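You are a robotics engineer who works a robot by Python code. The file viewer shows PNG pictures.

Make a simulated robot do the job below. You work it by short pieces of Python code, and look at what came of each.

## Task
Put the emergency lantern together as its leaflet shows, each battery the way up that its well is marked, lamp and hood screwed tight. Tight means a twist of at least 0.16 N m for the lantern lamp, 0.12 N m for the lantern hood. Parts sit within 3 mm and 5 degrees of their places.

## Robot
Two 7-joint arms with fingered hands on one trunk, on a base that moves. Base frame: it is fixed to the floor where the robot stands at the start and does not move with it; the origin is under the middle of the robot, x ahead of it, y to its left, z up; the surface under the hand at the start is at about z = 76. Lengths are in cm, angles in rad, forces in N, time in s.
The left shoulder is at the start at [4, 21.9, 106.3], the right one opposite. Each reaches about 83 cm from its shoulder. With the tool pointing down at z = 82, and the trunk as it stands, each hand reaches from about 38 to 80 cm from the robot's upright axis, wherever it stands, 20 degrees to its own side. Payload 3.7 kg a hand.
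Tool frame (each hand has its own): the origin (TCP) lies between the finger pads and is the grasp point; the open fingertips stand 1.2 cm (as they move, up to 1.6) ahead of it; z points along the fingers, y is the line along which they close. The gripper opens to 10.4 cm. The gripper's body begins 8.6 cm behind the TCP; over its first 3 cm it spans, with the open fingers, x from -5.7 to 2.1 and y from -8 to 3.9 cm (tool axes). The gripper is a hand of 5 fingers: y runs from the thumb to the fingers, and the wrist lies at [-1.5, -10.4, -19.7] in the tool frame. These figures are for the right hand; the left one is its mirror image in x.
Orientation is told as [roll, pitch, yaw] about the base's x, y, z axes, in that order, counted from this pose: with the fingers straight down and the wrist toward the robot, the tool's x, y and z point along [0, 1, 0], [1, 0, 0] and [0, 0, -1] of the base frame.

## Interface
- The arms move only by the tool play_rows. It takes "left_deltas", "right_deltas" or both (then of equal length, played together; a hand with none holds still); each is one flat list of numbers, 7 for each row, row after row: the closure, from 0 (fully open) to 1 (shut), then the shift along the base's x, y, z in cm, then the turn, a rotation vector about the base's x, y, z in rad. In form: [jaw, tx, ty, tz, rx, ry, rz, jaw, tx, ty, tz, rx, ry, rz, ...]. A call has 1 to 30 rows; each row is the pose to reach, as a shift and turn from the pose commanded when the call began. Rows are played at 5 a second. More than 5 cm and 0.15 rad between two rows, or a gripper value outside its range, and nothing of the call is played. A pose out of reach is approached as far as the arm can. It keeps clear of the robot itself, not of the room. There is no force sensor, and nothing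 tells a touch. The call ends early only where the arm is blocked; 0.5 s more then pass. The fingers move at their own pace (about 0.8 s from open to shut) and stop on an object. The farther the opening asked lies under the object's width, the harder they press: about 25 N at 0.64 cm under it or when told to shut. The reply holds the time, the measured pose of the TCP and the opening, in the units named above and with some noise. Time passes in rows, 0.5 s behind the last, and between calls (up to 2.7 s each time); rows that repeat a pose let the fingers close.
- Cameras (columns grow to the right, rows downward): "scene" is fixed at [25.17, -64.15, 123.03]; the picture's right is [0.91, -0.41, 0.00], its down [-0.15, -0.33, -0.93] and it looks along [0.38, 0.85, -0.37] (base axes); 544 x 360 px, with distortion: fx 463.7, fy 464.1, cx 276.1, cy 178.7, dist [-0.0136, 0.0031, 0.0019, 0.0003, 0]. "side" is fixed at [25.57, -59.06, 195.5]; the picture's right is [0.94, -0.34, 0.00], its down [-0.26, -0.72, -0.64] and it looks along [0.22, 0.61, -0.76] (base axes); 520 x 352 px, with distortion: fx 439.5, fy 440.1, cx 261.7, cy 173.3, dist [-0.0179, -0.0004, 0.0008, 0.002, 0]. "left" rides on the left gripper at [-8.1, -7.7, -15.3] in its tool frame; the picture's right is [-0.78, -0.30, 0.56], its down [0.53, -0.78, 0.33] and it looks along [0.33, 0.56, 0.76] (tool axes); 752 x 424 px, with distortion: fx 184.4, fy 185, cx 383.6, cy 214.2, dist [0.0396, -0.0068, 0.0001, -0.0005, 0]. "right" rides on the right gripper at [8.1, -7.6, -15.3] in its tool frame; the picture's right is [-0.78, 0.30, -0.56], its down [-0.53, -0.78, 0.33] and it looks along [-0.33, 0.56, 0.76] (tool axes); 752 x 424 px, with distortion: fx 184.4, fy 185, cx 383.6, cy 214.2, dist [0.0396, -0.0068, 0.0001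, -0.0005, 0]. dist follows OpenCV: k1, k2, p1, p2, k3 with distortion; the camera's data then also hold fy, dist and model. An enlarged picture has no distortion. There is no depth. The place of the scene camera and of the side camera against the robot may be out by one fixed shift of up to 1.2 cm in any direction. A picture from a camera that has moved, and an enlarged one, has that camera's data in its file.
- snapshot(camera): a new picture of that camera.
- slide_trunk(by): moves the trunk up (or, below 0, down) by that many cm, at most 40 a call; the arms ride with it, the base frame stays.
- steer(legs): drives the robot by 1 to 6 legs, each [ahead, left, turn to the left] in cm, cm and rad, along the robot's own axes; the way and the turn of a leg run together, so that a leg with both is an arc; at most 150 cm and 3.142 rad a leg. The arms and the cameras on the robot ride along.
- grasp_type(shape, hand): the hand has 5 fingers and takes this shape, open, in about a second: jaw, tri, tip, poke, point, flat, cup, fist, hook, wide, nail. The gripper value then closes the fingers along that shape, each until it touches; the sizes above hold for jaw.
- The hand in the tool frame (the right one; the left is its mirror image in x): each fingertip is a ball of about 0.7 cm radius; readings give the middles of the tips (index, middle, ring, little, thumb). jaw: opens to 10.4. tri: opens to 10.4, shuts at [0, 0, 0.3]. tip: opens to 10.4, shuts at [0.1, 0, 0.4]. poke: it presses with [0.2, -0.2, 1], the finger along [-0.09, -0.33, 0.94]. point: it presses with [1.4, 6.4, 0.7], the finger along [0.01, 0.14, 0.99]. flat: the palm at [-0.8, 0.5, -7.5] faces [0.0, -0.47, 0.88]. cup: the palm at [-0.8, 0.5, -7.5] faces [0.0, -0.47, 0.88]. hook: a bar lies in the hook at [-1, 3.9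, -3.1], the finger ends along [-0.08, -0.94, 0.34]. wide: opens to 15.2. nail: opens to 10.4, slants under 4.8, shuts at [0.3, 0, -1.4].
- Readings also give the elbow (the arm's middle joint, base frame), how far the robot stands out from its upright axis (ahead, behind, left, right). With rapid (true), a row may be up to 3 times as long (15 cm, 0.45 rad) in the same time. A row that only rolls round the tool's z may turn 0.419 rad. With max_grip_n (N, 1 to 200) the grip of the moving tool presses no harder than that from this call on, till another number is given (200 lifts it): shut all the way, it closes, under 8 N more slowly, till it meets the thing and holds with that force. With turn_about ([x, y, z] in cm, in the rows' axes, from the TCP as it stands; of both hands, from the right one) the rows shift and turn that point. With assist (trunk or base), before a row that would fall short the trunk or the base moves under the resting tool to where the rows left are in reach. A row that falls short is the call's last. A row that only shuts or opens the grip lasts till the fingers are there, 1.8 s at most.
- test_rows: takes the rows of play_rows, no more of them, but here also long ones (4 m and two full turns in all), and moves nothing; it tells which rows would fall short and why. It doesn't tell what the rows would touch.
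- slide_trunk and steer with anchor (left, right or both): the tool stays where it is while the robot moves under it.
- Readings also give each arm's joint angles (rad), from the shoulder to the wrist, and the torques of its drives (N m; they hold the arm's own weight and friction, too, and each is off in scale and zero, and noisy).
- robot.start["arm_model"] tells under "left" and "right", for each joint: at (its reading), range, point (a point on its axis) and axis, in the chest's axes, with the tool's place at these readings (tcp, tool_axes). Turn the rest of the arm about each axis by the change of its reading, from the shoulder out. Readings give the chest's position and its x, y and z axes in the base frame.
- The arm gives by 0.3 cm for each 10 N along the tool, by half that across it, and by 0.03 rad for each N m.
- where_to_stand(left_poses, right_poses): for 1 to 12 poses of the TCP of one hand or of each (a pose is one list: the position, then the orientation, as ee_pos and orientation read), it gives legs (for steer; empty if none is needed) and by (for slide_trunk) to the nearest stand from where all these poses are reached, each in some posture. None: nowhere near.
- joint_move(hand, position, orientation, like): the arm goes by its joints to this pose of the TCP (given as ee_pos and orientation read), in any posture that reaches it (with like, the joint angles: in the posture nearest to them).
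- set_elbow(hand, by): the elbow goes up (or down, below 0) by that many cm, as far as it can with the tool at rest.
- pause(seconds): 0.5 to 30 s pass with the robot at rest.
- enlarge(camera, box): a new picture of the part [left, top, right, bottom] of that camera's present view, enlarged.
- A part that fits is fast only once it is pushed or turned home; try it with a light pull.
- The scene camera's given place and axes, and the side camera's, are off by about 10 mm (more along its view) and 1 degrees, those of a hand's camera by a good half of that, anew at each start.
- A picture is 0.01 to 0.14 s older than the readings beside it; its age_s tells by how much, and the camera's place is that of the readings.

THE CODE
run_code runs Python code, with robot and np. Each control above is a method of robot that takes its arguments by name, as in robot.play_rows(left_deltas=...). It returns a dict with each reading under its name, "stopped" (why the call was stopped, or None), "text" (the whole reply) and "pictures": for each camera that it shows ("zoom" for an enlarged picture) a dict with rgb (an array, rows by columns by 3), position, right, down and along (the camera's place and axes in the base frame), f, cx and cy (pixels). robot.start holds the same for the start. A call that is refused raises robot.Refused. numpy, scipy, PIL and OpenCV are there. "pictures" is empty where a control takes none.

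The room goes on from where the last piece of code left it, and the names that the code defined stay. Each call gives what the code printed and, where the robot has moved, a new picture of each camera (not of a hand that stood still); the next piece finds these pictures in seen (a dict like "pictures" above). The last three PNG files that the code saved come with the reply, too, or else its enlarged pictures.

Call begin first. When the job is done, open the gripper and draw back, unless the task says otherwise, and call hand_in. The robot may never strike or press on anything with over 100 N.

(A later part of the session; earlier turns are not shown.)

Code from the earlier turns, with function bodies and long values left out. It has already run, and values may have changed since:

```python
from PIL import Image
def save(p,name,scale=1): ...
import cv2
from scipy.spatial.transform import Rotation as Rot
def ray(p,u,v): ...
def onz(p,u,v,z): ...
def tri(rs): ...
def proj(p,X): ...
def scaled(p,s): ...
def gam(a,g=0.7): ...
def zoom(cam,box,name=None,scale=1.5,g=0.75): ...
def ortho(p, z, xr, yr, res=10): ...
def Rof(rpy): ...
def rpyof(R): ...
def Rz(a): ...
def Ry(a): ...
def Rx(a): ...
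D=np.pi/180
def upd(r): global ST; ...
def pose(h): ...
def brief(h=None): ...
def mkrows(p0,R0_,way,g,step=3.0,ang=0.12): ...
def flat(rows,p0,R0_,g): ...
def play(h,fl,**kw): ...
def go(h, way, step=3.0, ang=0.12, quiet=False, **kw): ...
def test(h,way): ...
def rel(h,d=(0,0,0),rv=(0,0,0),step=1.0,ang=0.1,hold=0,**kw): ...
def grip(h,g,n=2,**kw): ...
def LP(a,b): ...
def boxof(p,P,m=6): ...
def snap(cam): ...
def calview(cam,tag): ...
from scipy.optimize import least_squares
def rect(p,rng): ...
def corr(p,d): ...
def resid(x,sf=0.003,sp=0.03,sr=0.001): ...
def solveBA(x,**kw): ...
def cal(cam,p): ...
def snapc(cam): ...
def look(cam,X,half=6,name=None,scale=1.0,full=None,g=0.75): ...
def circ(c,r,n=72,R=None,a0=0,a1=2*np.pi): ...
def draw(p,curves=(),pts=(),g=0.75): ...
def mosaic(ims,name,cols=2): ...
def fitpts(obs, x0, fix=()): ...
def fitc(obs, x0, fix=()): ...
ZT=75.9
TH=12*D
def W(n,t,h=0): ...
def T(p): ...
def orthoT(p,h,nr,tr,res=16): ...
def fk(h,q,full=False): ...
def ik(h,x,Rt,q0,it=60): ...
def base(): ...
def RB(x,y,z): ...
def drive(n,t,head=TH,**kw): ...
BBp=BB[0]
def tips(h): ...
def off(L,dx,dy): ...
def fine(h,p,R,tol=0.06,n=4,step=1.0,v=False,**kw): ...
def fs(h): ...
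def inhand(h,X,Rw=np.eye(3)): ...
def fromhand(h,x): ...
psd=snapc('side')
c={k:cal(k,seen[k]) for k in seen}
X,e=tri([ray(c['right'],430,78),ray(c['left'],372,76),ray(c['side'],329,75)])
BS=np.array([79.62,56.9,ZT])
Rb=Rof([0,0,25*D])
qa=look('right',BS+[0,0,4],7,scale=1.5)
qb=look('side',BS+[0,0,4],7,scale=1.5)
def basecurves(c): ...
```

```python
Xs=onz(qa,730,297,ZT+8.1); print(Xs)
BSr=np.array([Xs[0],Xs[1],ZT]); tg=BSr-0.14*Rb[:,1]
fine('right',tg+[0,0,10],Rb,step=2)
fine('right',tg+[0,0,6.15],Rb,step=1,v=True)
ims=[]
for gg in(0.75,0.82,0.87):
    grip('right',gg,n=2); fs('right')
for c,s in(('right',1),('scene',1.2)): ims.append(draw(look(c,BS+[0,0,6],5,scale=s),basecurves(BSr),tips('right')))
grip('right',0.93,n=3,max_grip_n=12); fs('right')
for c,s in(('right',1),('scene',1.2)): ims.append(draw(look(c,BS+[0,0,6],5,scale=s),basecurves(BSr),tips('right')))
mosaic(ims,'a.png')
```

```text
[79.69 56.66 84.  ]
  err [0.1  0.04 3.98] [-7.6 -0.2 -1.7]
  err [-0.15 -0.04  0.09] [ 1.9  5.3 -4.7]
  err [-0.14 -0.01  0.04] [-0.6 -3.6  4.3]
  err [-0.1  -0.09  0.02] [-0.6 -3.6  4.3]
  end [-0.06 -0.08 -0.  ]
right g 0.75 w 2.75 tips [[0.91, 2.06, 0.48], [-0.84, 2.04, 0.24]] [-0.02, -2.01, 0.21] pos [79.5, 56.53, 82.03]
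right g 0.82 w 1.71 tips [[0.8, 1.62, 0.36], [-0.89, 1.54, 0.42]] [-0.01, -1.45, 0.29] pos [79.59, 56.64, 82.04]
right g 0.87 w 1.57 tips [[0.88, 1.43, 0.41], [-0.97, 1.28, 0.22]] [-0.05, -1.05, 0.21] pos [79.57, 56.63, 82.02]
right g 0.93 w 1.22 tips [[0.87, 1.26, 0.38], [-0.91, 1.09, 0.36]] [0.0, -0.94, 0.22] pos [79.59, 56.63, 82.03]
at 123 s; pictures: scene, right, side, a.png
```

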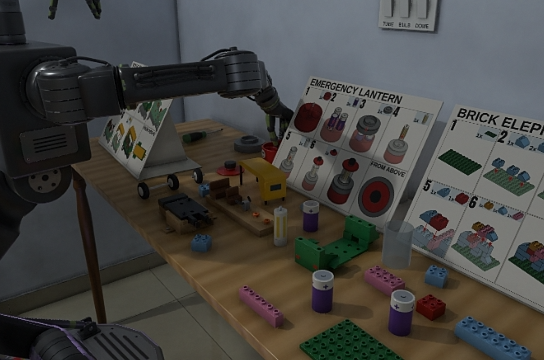

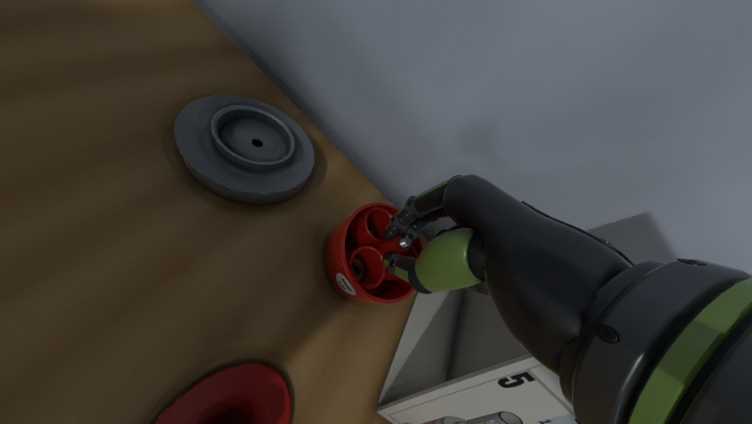

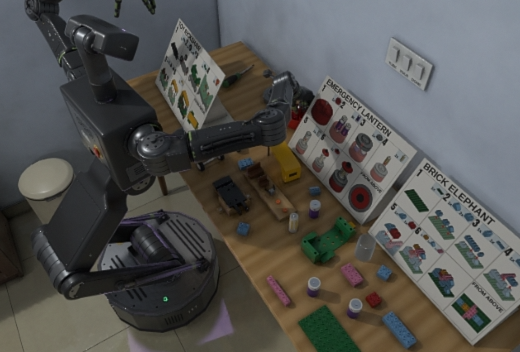

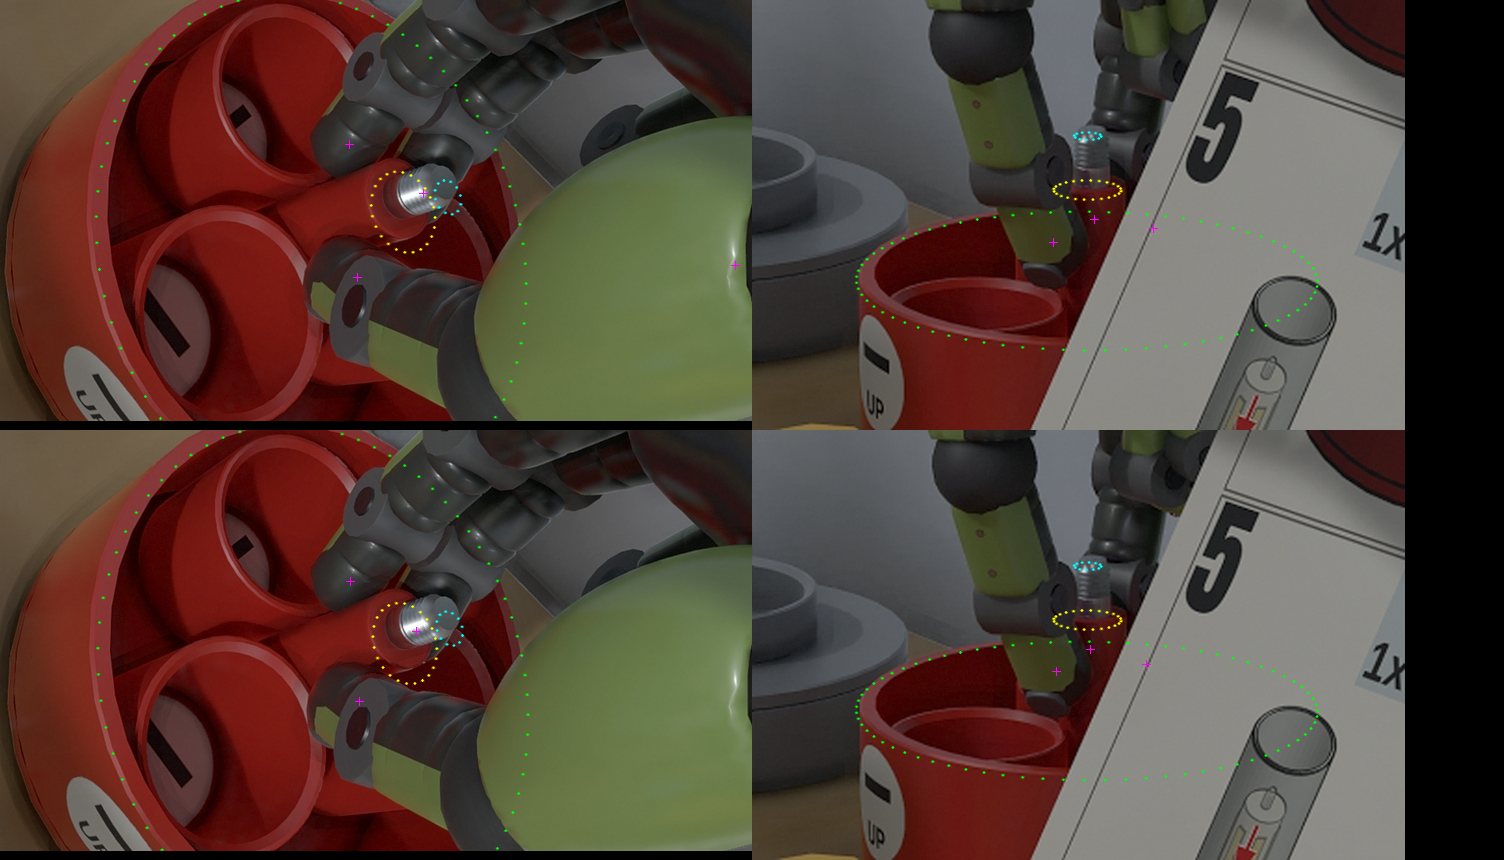

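```python
bin_,_=inhand('right',BSr+[-0.08,0.22,0])
def basecurves3(c,R=np.eye(3)): return [circ(c+R@[0,0,4.8],5.15,R=R),circ(c+R@[0,0,6.86],0.75,24,R=R),circ(c+R@[0,0,8.1],0.3,12,R=R),circ(c,5.15,R=R)]
rel('right',(0,0,2),step=0.5,hold=2); fs('right')
ims=[draw(look(c,BS+[0,0,6],7,scale=s),basecurves3(fromhand('right',bin_))) for c,s in(('right',1),('scene',1.2))]
upd(robot.pause(seconds=3)); fs('right')
ims+=[draw(look(c,BS+[0,0,6],7,scale=s),basecurves3(fromhand('right',bin_))) for c,s in(('right',1),('scene',1.2))]
mosaic(ims,'a.png')
```

```text
right g 0.93 w 1.06 tips [[0.87, 1.26, 0.38], [-0.91, 1.09, 0.36]] [0.04, -0.95, 0.2] pos [79.69, 56.7, 83.75]
right g 0.93 w 1.06 tips [[0.87, 1.26, 0.38], [-0.91, 1.09, 0.36]] [0.04, -0.95, 0.2] pos [79.7, 56.71, 83.77]
at 128 s; pictures: scene, right, side, a.png
```

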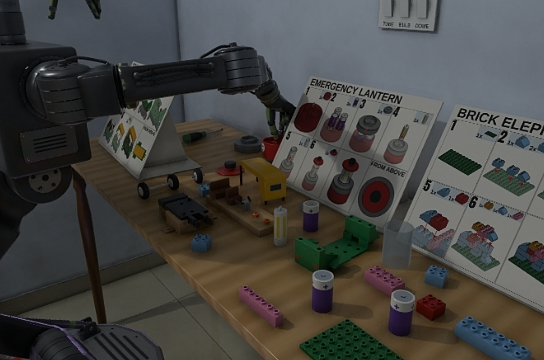

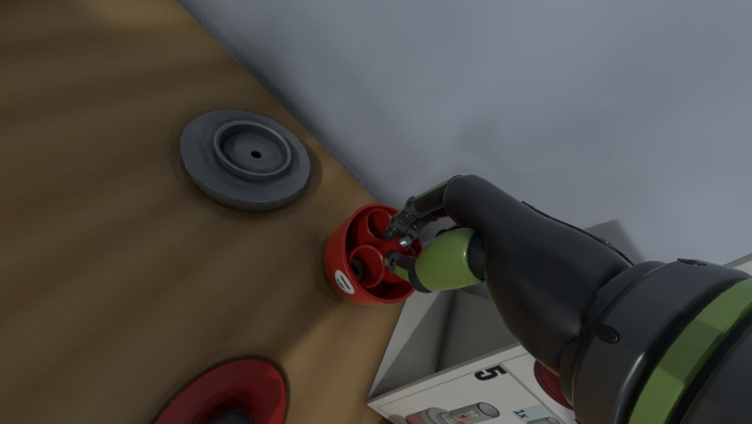

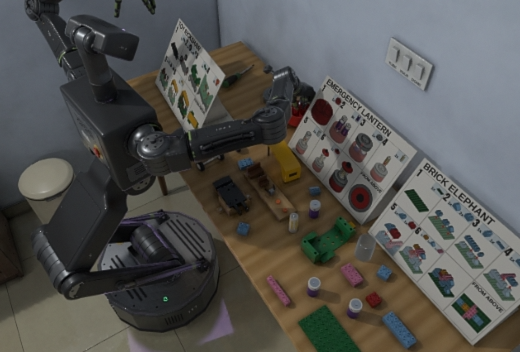

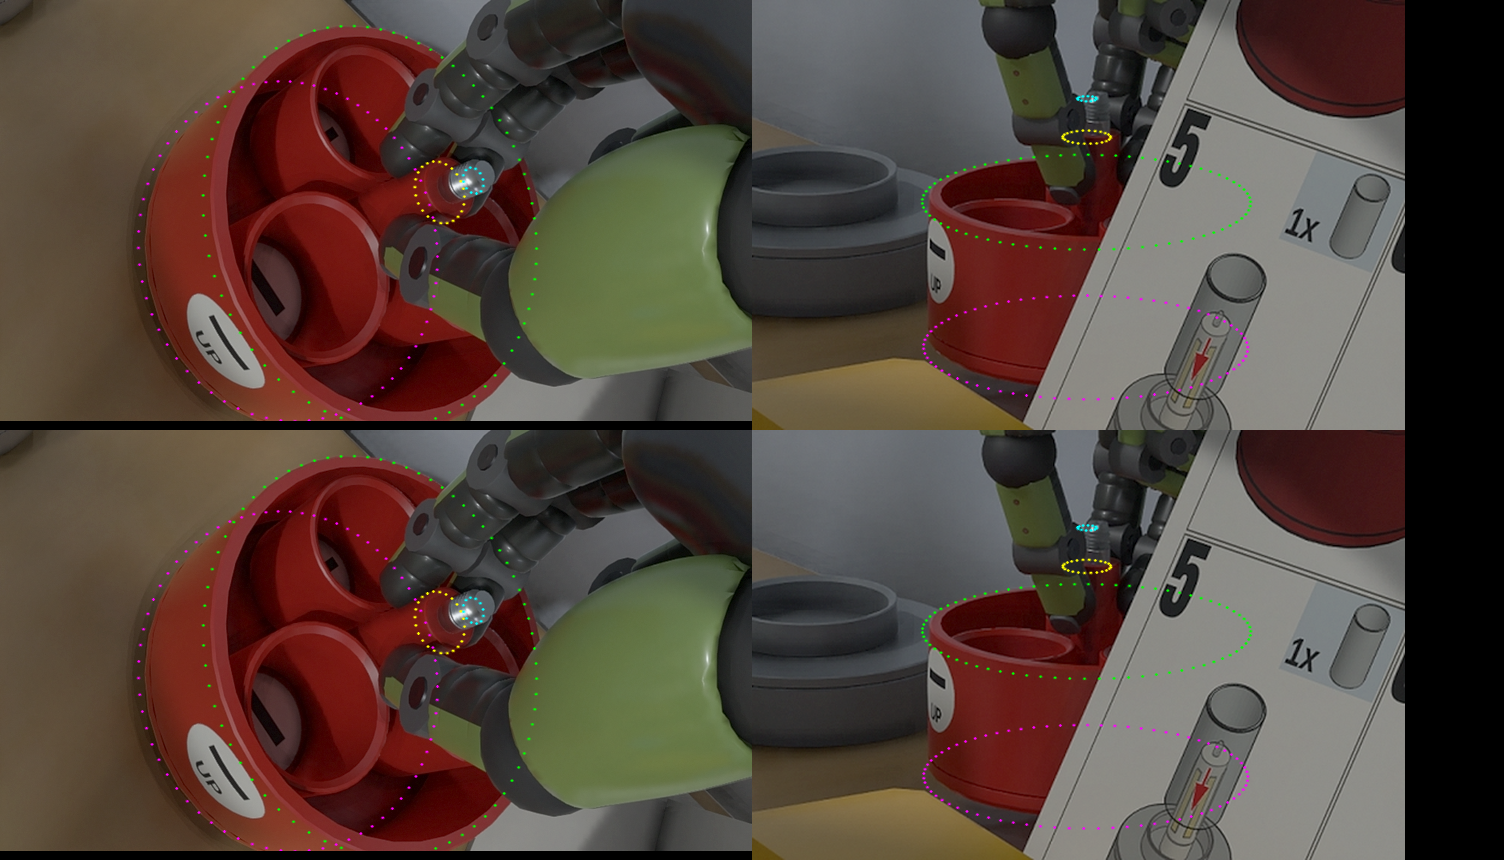

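```python
go('right',[(W(88.5,39.5,19),Rb),(W(75,37.5,22),Rb),(W(66,28,23),Rb)],step=1.5); fs('right')
q=look('right',fromhand('right',bin_)+[0,0,4],7); im0=draw(q,basecurves3(fromhand('right',bin_)))
b=base(); r=upd(robot.steer(legs=[[-9.,0.,0.],[0.,0.,float(TH-b[2])]])); print(r['stopped'],base())
drive(6,3); fs('right'); brief()
q=look('right',fromhand('right',bin_)+[0,0,4],7); mosaic([im0,draw(q,basecurves3(fromhand('right',bin_)))],'a.png')
```

```text
right pos [58.65, 41.07, 98.76] rpy [ 0.1 -0.4 25.3] w 1.05 q [ 2.14  1.15 -1.72  2.29 -1.73  1.39 -2.04] elb [46.88, 6.29, 113.91]
right g 0.93 w 1.05 tips [[0.87, 1.26, 0.38], [-0.91, 1.09, 0.36]] [0.04, -0.95, 0.2] pos [58.65, 41.07, 98.76]
None [ 4.75 43.36  0.21]
drive None [5.05 4.64 0.21] [5.9  3.49] [45.7, 39.9, 58.3, 56.6]
right g 0.93 w 1.01 tips [[0.84, 1.14, 0.36], [-0.83, 1.0, 0.3]] [0.07, -0.98, 0.11] pos [49.55, -8.86, 98.87]
left pos [27.11, 37.13, 118.2] rpy [  0.    0.  -16.9] w 10.37 q [-0.07  1.92  1.1   1.97  2.22 -1.63  0.35] elb [0.15, 55.87, 118.65]
right pos [49.55, -8.86, 98.87] rpy [ 0.1 -0.4 15.5] w 1.01 q [ 2.14  1.15 -1.72  2.29 -1.73  1.39 -2.04] elb [31.88, -41.15, 113.96]
at 140 s; pictures: scene, right, left, side, a.png
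```

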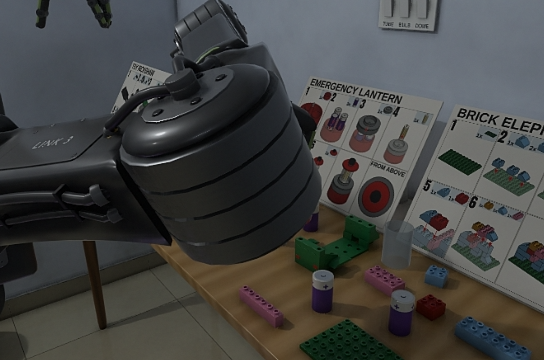

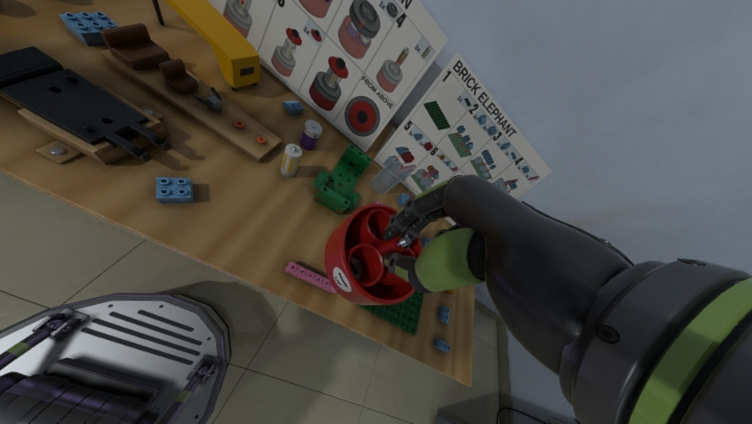

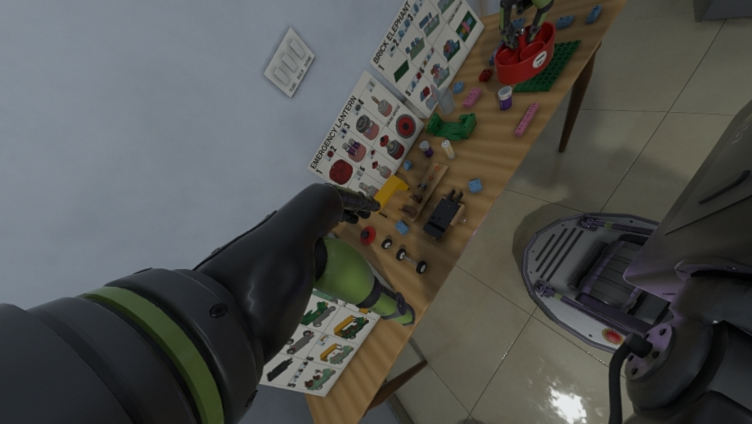

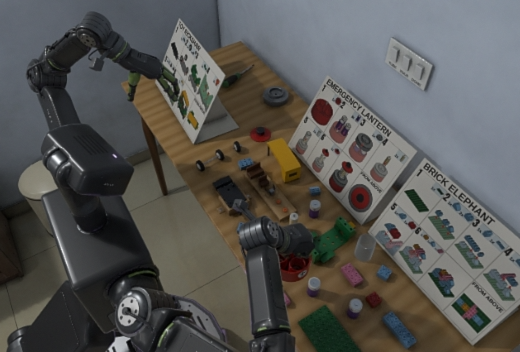

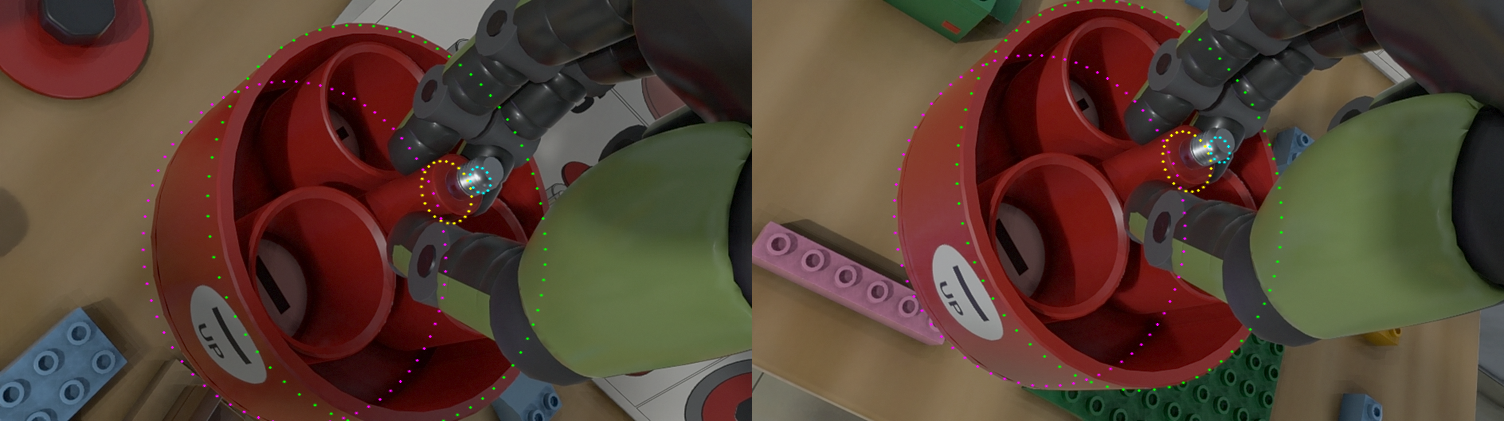

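```python
P=W(50,-5.5,0); Rp=Rof([0,0,-10*D])
off_=Rp@bin_
go('right',[(P-off_+[0,0,12],Rp)],step=1.5)
# left observer pose: camera looks at P from the left front
Rl=Rof([0,0,-20*D])
print(test('left',[(W(45,22,22),Rl)]))
go('left',[(W(45,22,22),Rl)])
fine('right',P-off_+[0,0,2.0],Rp,step=1.0,n=2)
ims=[draw(look(c,P+[0,0,4],9,scale=s),basecurves3(fromhand('right',bin_))+[circ(P,5.15)]) for c,s in(('right',1),('scene',1.2),('left',1),('side',1.2))]
mosaic(ims,'a.png')
```

```text
right pos [49.9, 4.99, 93.82] rpy [-0.1 -0.1 -9.7] w 1.0 q [ 2.01  0.5  -1.78  2.1  -1.84  1.63 -1.19] elb [42.29, -23.87, 118.13]
every row is in reach
left fingertips at the last pose, as now bent (base frame): [[44.7, 28.2, 97.8], [45.3, 29.8, 97.7], [46.0, 31.4, 98.1], [46.2, 32.9, 100.0], [33.9, 32.8, 97.8]]
left pos [39.45, 30.78, 97.99] rpy [  0.   -0.1 -20.1] w 10.37 q [-0.53  2.07  0.83  2.28  1.71 -0.9   0.57] elb [8.38, 55.4, 119.6]
at 148 s; pictures: scene, right, left, side, a.png
```

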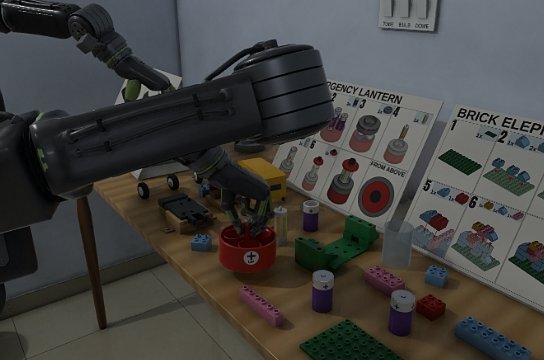

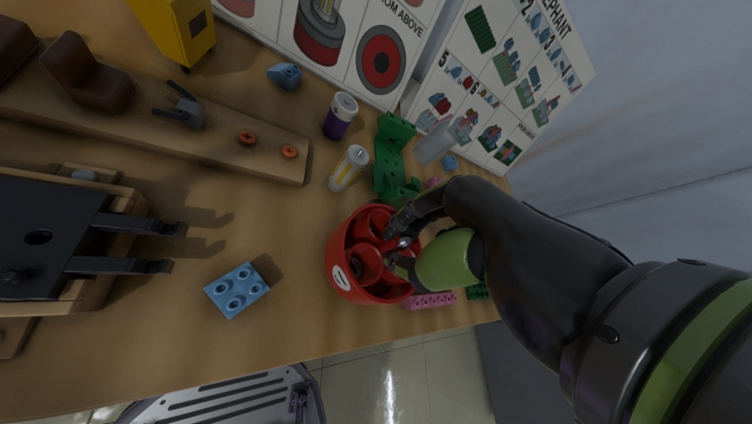

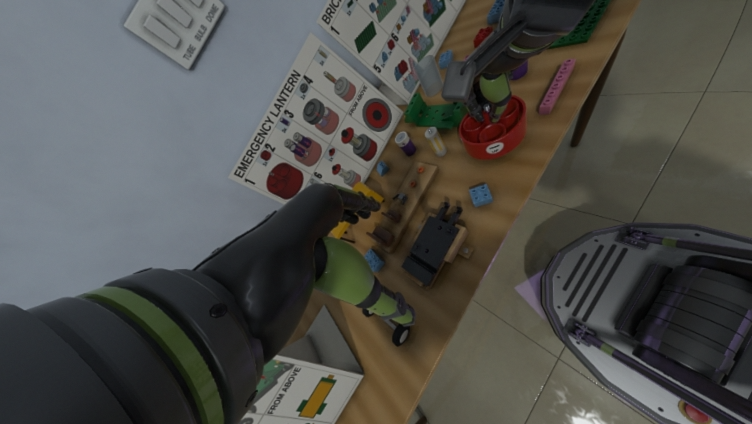

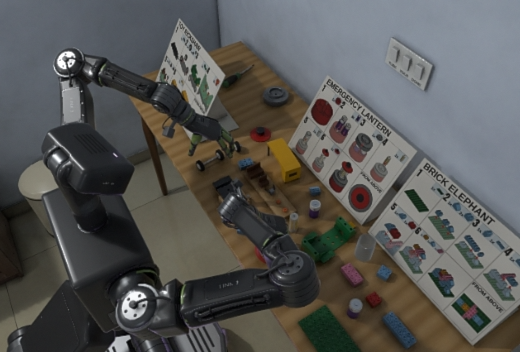

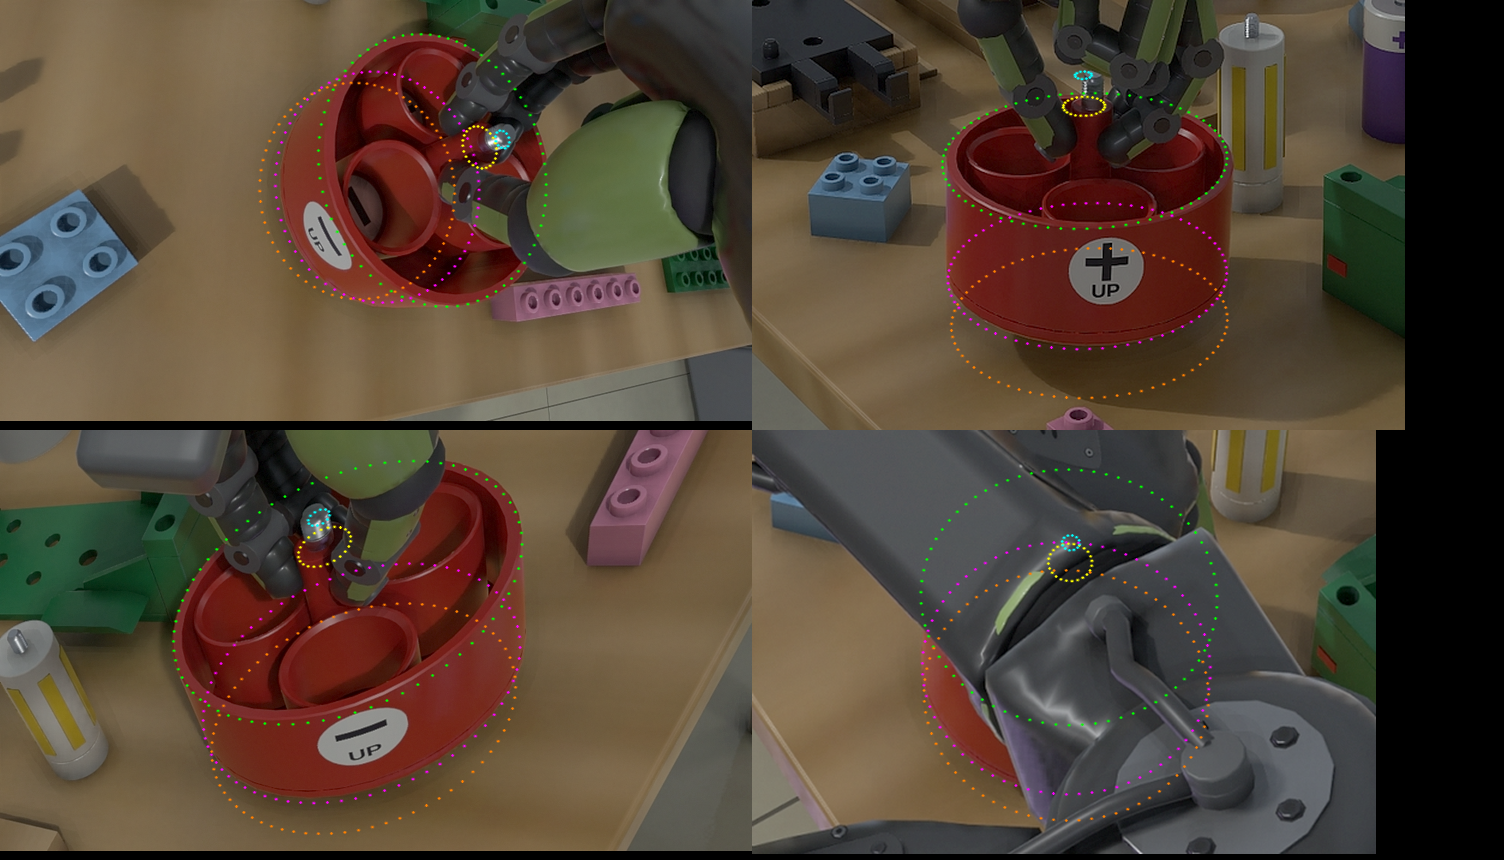

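```python
p_,R_=pose('right'); rel('right',(0,0,ZT+6.05-p_[2]),step=0.4,hold=2); fs('right')
for gg in(0.87,0.8,0.7): grip('right',gg,n=1)
rel('right',(0,0,6),step=1.5)
go('right',[(P+[3,-6,16],Rp)])
qa=look('right',P+[0,0,4],6.5,scale=1.5); qb=look('left',P+[0,0,4],6.5,scale=1.5); qc=look('scene',P+[0,0,4],6.5,scale=1.8)
for n_,q in zip('abc',(qa,qb,qc)): Image.fromarray(gam(q['rgb'])).save(n_+'.png')
```

```text
right g 0.93 w 1.0 tips [[0.84, 1.14, 0.36], [-0.83, 1.0, 0.3]] [0.11, -1.07, 0.15] pos [49.89, 4.65, 82.07]
right pos [53.07, -0.88, 92.02] rpy [ 0.4  0.  -9.8] w 2.99 q [ 1.99  0.7  -1.85  2.14 -1.94  1.54 -1.32] elb [40.7, -29.8, 116.44]
at 154 s; pictures: scene, right, side, a.png, b.png, c.png
```

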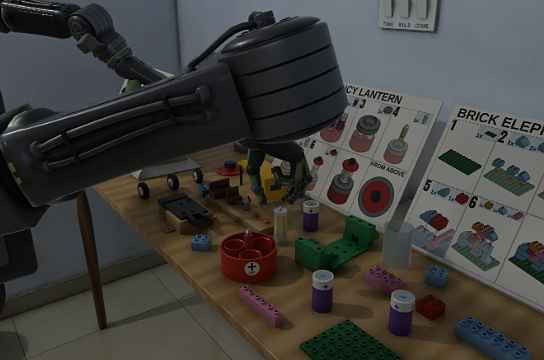

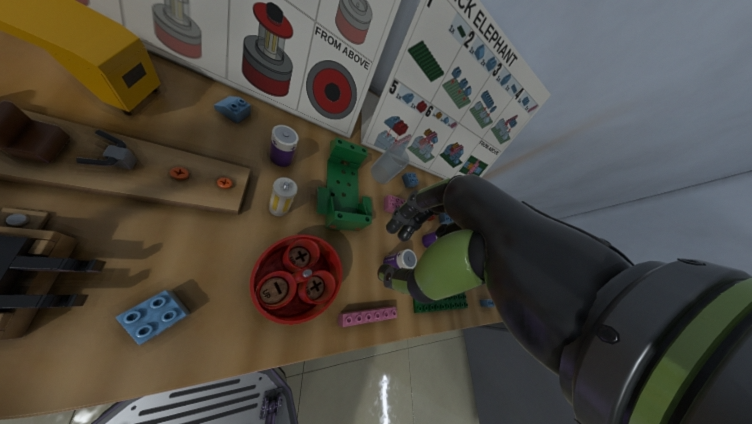

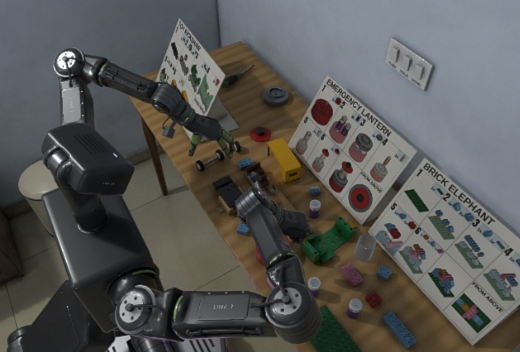

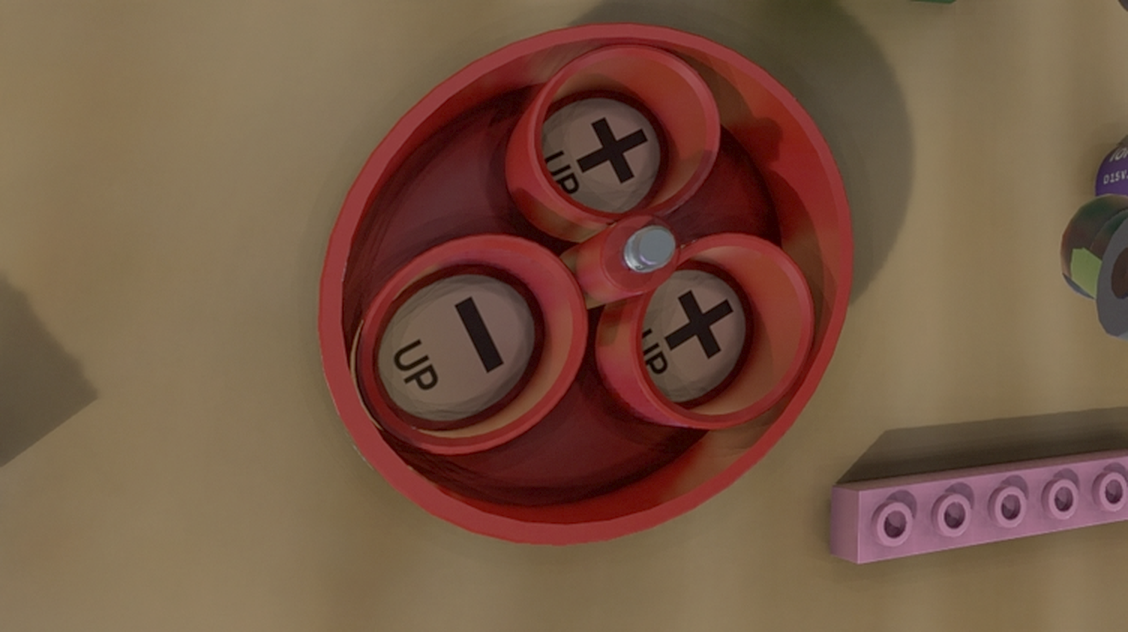

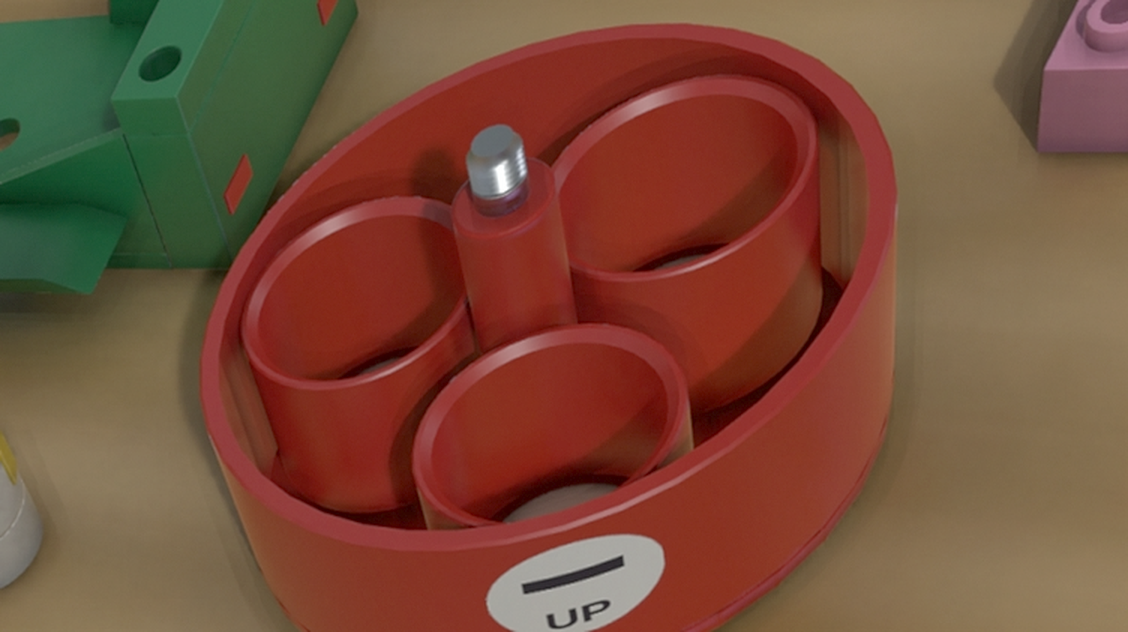

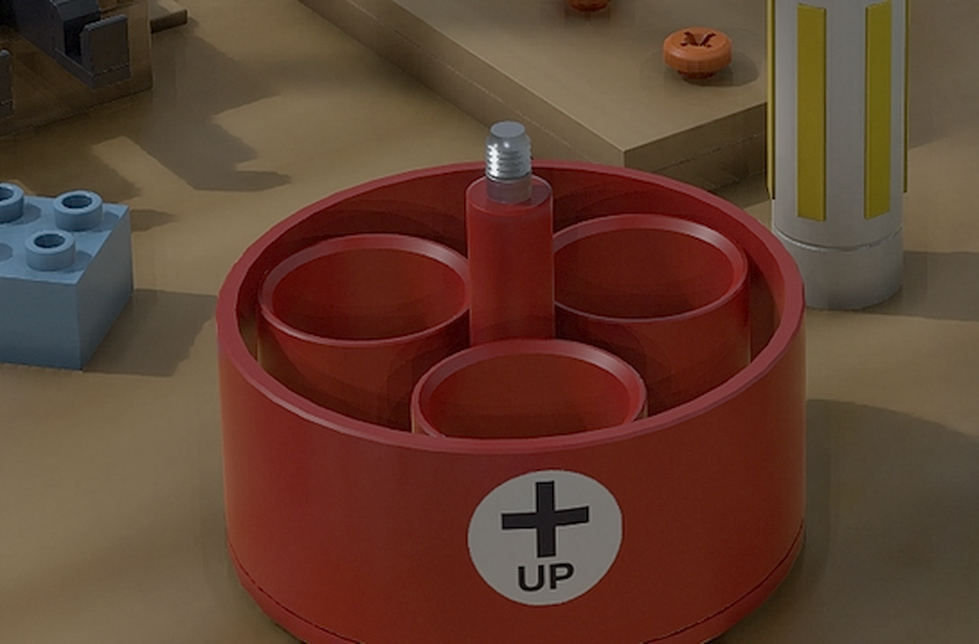

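```python
print('stud',tri([ray(qa,655,244),ray(qb,493,139),ray(qc,507,130)]), onz(qa,655,244,ZT+8.1),onz(qb,493,139,ZT+8.1))
rimA=[(320,325),(620,23),(852,245),(545,545),(440,85),(780,440)]
rimB=[(201,385),(670,24),(897,195),(400,550),(350,133),(760,425)]
rimC=[(217,315),(806,300),(505,160),(510,452),(300,205),(700,420)]
print('rim',fitc([(qa,rimA),(qb,rimB),(qc,rimC)],(*P[:2],ZT+4.8,5.15)))
for q,u in((qa,rimA),(qb,rimB),(qc,rimC)): print(fitc([(q,u)],(*P[:2],ZT+4.8,5.15),fix=(2,)))
wm=[(qa,[(357,375),(495,236),(587,315),(455,454)]),(qb,[(413,460),(590,323),(690,395),(470,365)]),(qc,[(257,292),(365,233),(365,346)])]
w1=[(qa,[(719,125),(630,45),(527,150),(610,222)]),(qb,[(242,325),(400,196),(320,389)]),(qc,[(748,268),(650,214),(650,323)])]
w2=[(qa,[(814,310),(740,234),(633,350),(715,428)]),(qb,[(819,140),(725,75),(630,281)]),(qc,[(412,403),(647,400),(530,338)])]
WELL={}
for nm,w,a in(('m',wm,143),('p1',w1,23),('p2',w2,-96)):
    x,e=fitc(w,(P[0]+2.7*np.cos(a*D),P[1]+2.7*np.sin(a*D),ZT+4.3,2.0)); WELL[nm]=x; print(nm,x,e)
print('inner m',fitc([(qb,[(432,465),(585,341),(672,405),(480,380)]),(qc,[(274,295),(365,250)])],WELL['m']))
print('floor m',fitc([(qa,[(380,365),(470,274),(535,330),(440,420)])],(*WELL['m'][:2],ZT+0.5,1.6),fix=(0,1)))
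```

```text
stud (array([50.21,  4.79, 84.02]), [0.03, 0.03, 0.01]) [50.24  4.8  84.  ] [50.2   4.76 84.  ]
rim (array([50.2 ,  4.79, 80.67,  5.21]), 0.036)
(array([50.19,  4.78, 80.7 ,  5.21]), 0.015)
(array([50.15,  4.83, 80.7 ,  5.19]), 0.02)
(array([50.24,  4.78, 80.7 ,  5.2 ]), 0.043)
m [48.19  6.76 80.31  2.  ] 0.027
p1 [52.92  5.54 80.3   2.01] 0.024
p2 [49.49  2.05 80.27  2.02] 0.033
inner m (array([48.21,  6.74, 80.11,  1.75]), 0.029)
floor m (array([48.19,  6.76, 76.8 ,  1.51]), 0.011)
at 154 s; pictures: none, as the robot has not moved
```

```python
from scipy.ndimage import gaussian_filter
def axisR(ax,ay): return Rot.from_rotvec([ax,ay,0]).as_matrix()
def modelpts(p,c,R,feats):
    # returns local points and local tangents. feats: ('c',h,r,mode[,ox,oy]) mode: all/near/far ; ('s',h0,h1,r)
    o=R.T@(np.array(p['position'])-c); Ps=[];Ts=[]
    for f in feats:
        if f[0]=='c':
            h,r,mode=f[1:4]; oo=np.array(f[4:6]) if len(f)>4 else np.zeros(2)
            a0=np.arctan2(o[1]-oo[1],o[0]-oo[0]); dd=np.hypot(*(o[:2]-oo)); half=np.arccos(min(1,r/dd)) if dd>r else 0
            if mode=='all': t=np.linspace(0,2*np.pi,48,endpoint=False)
            elif mode=='near': t=a0+np.linspace(-1,1,24)*half*0.9
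            else: t=a0+np.pi+np.linspace(-1,1,24)*(np.pi-half)*0.9
            Ps.append(np.stack([oo[0]+r*np.cos(t),oo[1]+r*np.sin(t),h+0*t],1)); Ts.append(np.stack([-np.sin(t),np.cos(t),0*t],1))
        else:
            h0,h1,r=f[1:4]; a0=np.arctan2(o[1],o[0]); dd=np.hypot(o[0],o[1])
            if dd<=r*1.05: continue
            half=np.arccos(r/dd)
            for s in(-1,1):
                hs=np.linspace(h0,h1,14); a=a0+s*half
                Ps.append(np.stack([r*np.cos(a)+0*hs,r*np.sin(a)+0*hs,hs],1)); Ts.append(np.tile([0,0,1.],(14,1)))
    return np.vstack(Ps),np.vstack(Ts)
def prep(p):
    if 'lab' not in p:
        l=cv2.cvtColor(gam(p['rgb'],0.7),cv2.COLOR_RGB2LAB).astype(np.float32); l[...,0]*=0.6
        p['lab']=cv2.GaussianBlur(l,(0,0),1.0)
    return p['lab']
def findedges(p,X,Tn,rng):
    lab=prep(p); uv=proj(p,X); t=proj(p,X+0.01*Tn)-uv; t/=np.linalg.norm(t,axis=1)[:,None]+1e-9; n=np.stack([-t[:,1],t[:,0]],1)
    sc=p['f']/np.mean((X-p['position'])@p['along']); k=max(3,int(rng*sc)); s=np.arange(-k-1,k+1.01,0.5)
    prof=0
    for tt in(-2,0,2):
        U=(uv[:,0:1]+n[:,0:1]*s+t[:,0:1]*tt).astype(np.float32);V=(uv[:,1:2]+n[:,1:2]*s+t[:,1:2]*tt).astype(np.float32)
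        prof=prof+cv2.remap(lab,U,V,cv2.INTER_LINEAR,borderMode=cv2.BORDER_REPLICATE)/3
    g=np.linalg.norm(prof[:,4:]-prof[:,:-4],axis=2); ss=s[2:-2]
    gw=g*np.exp(-0.5*(ss/k)**2); j=gw.argmax(1); H,W_=lab.shape[:2]
    ok=(g[np.arange(len(j)),j]>2.0)&(j>0)&(j<len(ss)-1)&(uv[:,0]>2)&(uv[:,0]<W_-3)&(uv[:,1]>2)&(uv[:,1]<H-3)
    return uv+n*ss[j][:,None],n,ok,sc
def fitcyl(views,c,R,feats,free=(0,1,2,3,4),rngs=(0.4,0.25,0.12,0.08),prior=(1,1,1,.2,.2),excl=None):
    c=np.array(c,float); R=np.array(R,float); c0=c.copy(); z0=R[:,2].copy(); free=list(free)
    for rng in rngs:
        data=[]
        for p in views:
            ff=feats[p['cam']] if isinstance(feats,dict) else feats
            L,Tl=modelpts(p,c,R,ff); e,n,ok,sc=findedges(p,L@R.T+c,Tl@R.T,rng)
            data.append((p,L[ok],e[ok],n[ok],sc))
        def f(y,pr=True):
            x=np.zeros(5);x[free]=y; R2=axisR(*x[3:])@R; c2=c+x[:3]
            o=[(((proj(p,L@R2.T+c2)-e)*n).sum(1)/sc) for p,L,e,n,sc in data if len(L)]
            if pr: o.append(0.03*np.r_[(c2-c0)/np.array(prior[:3]),(R2[:2,2]-z0[:2])/np.array(prior[3:])])
            return np.concatenate(o)
        s=least_squares(f,np.zeros(len(free)),loss='cauchy',f_scale=max(0.025,rng/5),x_scale=np.array([1,1,1,.2,.2])[free])
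        res=f(s.x,False); x=np.zeros(5);x[free]=s.x; R=axisR(*x[3:])@R; c=c+x[:3]
    return c,R,(len(res),round(float(np.mean(np.abs(res)<0.04)),2))
def show(p,objs,pts=()):
    return draw(p,[modelpts(p,c,R,(f[p['cam']] if isinstance(f,dict) else f))[0]@R.T+c for c,R,f in objs],pts)
def tilt(R): return np.round(np.degrees(R[:2,2]),1)
I3=np.eye(3)
Rq=Rof([0,0,-15*D]); grip('right',0.55)
go('right',[([BBp[0],BBp[1],ZT+12],Rq)])
cB=np.array([BBp[0],BBp[1],ZT])
vs=[look(c,cB+[0,0,3],5) for c in('right','left','scene')]
for r_ in(1.6,1.65,1.7):
    print(r_,[fitcyl([v],cB,I3,[('s',0.4,5.5,r_)],free=(0,1))[2] for v in vs[1:]])
FB=[('s',0.3,4.3,1.66),('c',0.05,1.64,'near'),('c',4.5,1.66,'near'),('c',5.97,1.6,'far')]
mosaic([show(v,[(cB,I3,FB)]) for v in vs],'a.png')
```

```text
right pos [56.68, -11.1, 88.07] rpy [  0.1   0.4 -15. ] w 4.48 q [ 1.96  0.99 -1.97  2.13 -2.08  1.43 -1.47] elb [36.8, -37.24, 112.75]
1.6 [(25, 0.8), (24, 1.0)]
1.65 [(17, 0.88), (28, 1.0)]
1.7 [(22, 0.86), (26, 0.96)]
at 157 s; pictures: scene, right, side, a.png
```

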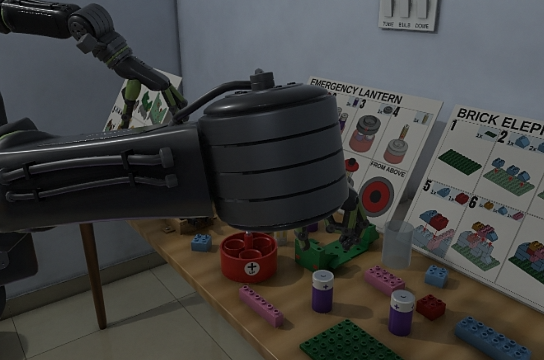

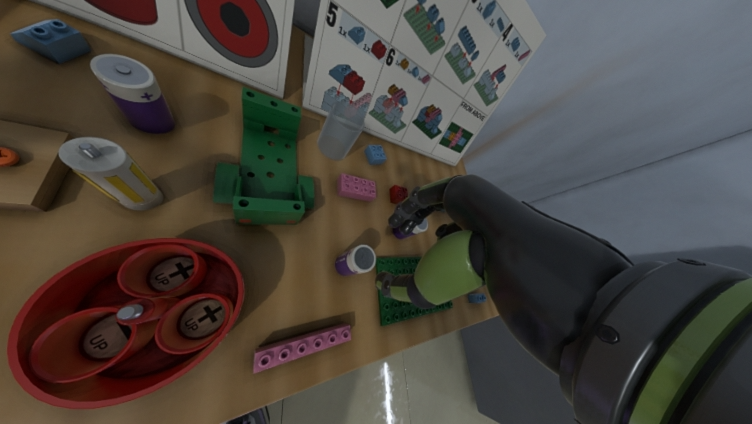

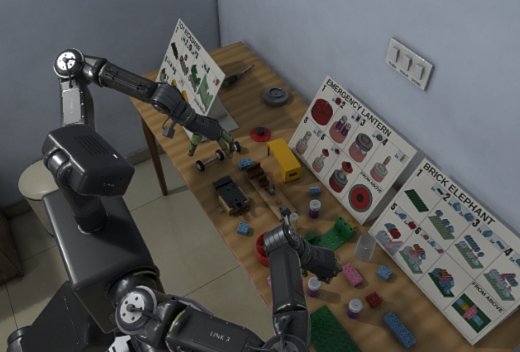

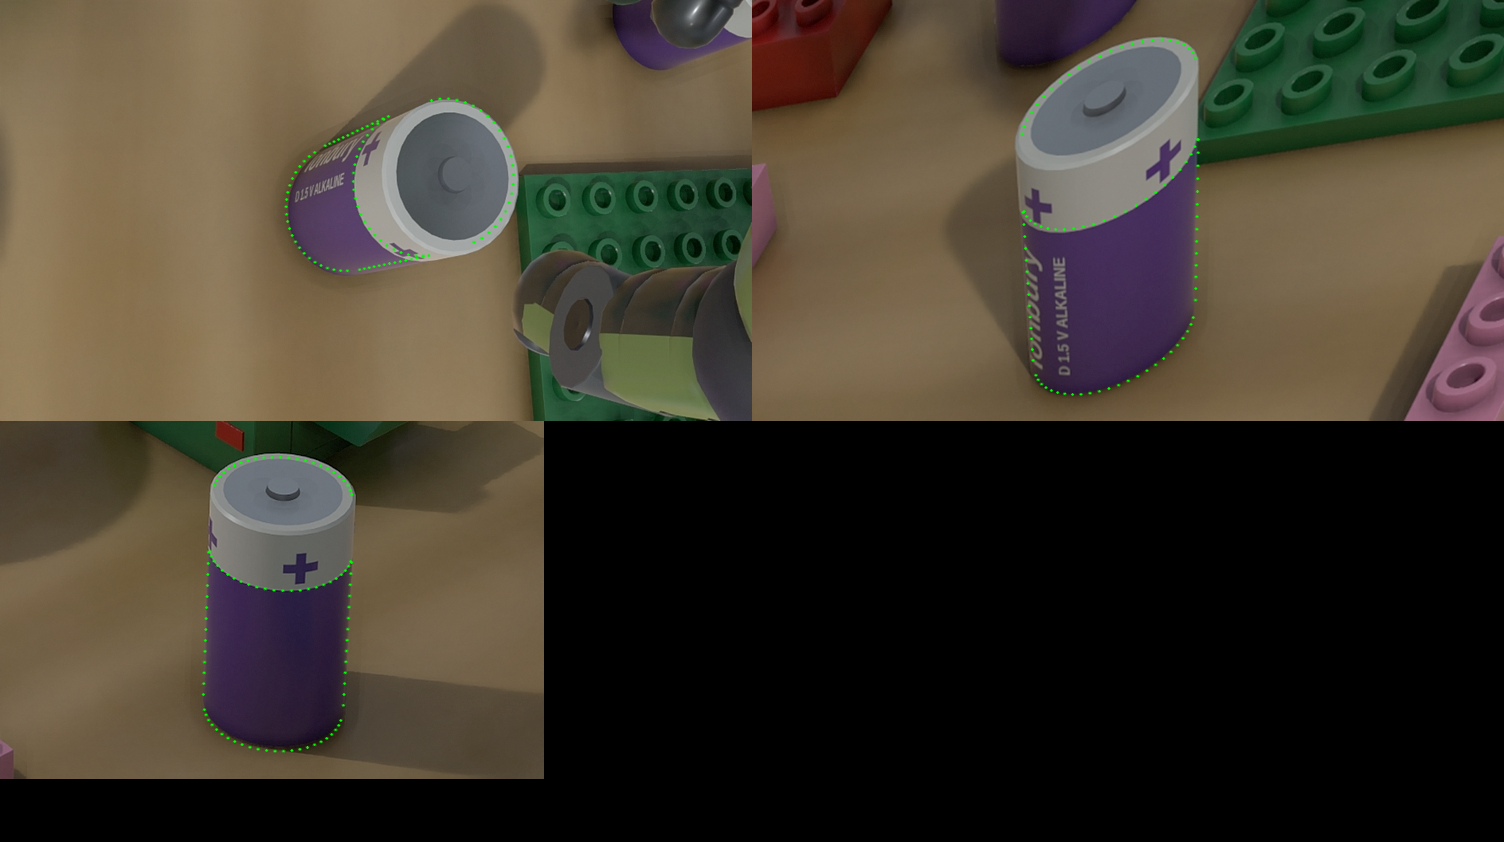

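```python
FB=[('s',0.3,4.3,1.66),('c',0.12,1.64,'near'),('c',4.5,1.66,'near'),('c',6.04,1.6,'far')]
FBh=[('s',0.3,3.8,1.66),('c',0.12,1.64,'near'),('c',4.5,1.66,'near')]
c_,R_,q_=fitcyl(vs[:1],cB,I3,FB,free=(0,1)); print(c_,q_)
tg=c_+[0,0,5.45]-0.06*Rq[:,1]
fine('right',tg+[0,0,2.5],Rq,n=2,step=1.5); fine('right',tg,Rq,n=3); fs('right')
for gg in(0.63,0.68,0.715): grip('right',gg,n=2); fs('right')
grip('right',0.76,n=3,max_grip_n=12); fs('right')
bi,bR=inhand('right',c_)
rel('right',(0,0,2),step=0.5,hold=1); fs('right')
def held(h,bi,bR): p,R=pose(h); return p+R@bi,R@bR
c0,R0h=held('right',bi,bR)
vs=[look(c,c0+[0,0,3],5) for c in('right','left','scene')]
c1,R1,q_=fitcyl(vs,c0,R0h,FBh); print(c0,c1,tilt(R1),q_)
mosaic([show(v,[(c1,R1,FBh)]) for v in vs],'a.png')
```

```text
[ 56.62 -10.97  75.9 ] (99, 0.86)
right g 0.55 w 4.48 tips [[0.88, 3.0, 0.4], [-0.87, 3.0, 0.34]] [0.01, -3.07, 0.28] pos [56.45, -11.1, 81.35]
right g 0.63 w 3.97 tips [[0.89, 2.65, 0.45], [-0.84, 2.57, 0.39]] [-0.06, -2.66, 0.28] pos [56.46, -11.08, 81.35]
right g 0.68 w 3.11 tips [[0.83, 2.35, 0.34], [-0.86, 2.11, 0.3]] [-0.05, -2.04, 0.27] pos [56.46, -11.09, 81.36]
right g 0.715 w 2.95 tips [[0.83, 2.35, 0.34], [-0.82, 2.23, 0.39]] [-0.05, -2.04, 0.27] pos [56.46, -11.08, 81.37]
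right g 0.76 w 2.67 tips [[0.88, 2.27, 0.33], [-0.96, 2.18, 0.36]] [-0.06, -1.95, 0.28] pos [56.46, -11.09, 81.38]
right g 0.76 w 2.74 tips [[0.88, 2.27, 0.33], [-0.96, 2.18, 0.36]] [-0.06, -1.95, 0.28] pos [56.66, -11.07, 83.32]
[ 56.82 -10.95  77.84] [ 56.95 -10.94  77.76] [ 0.5 -0.1] (190, 0.88)
at 166 s; pictures: scene, right, side, a.png
```

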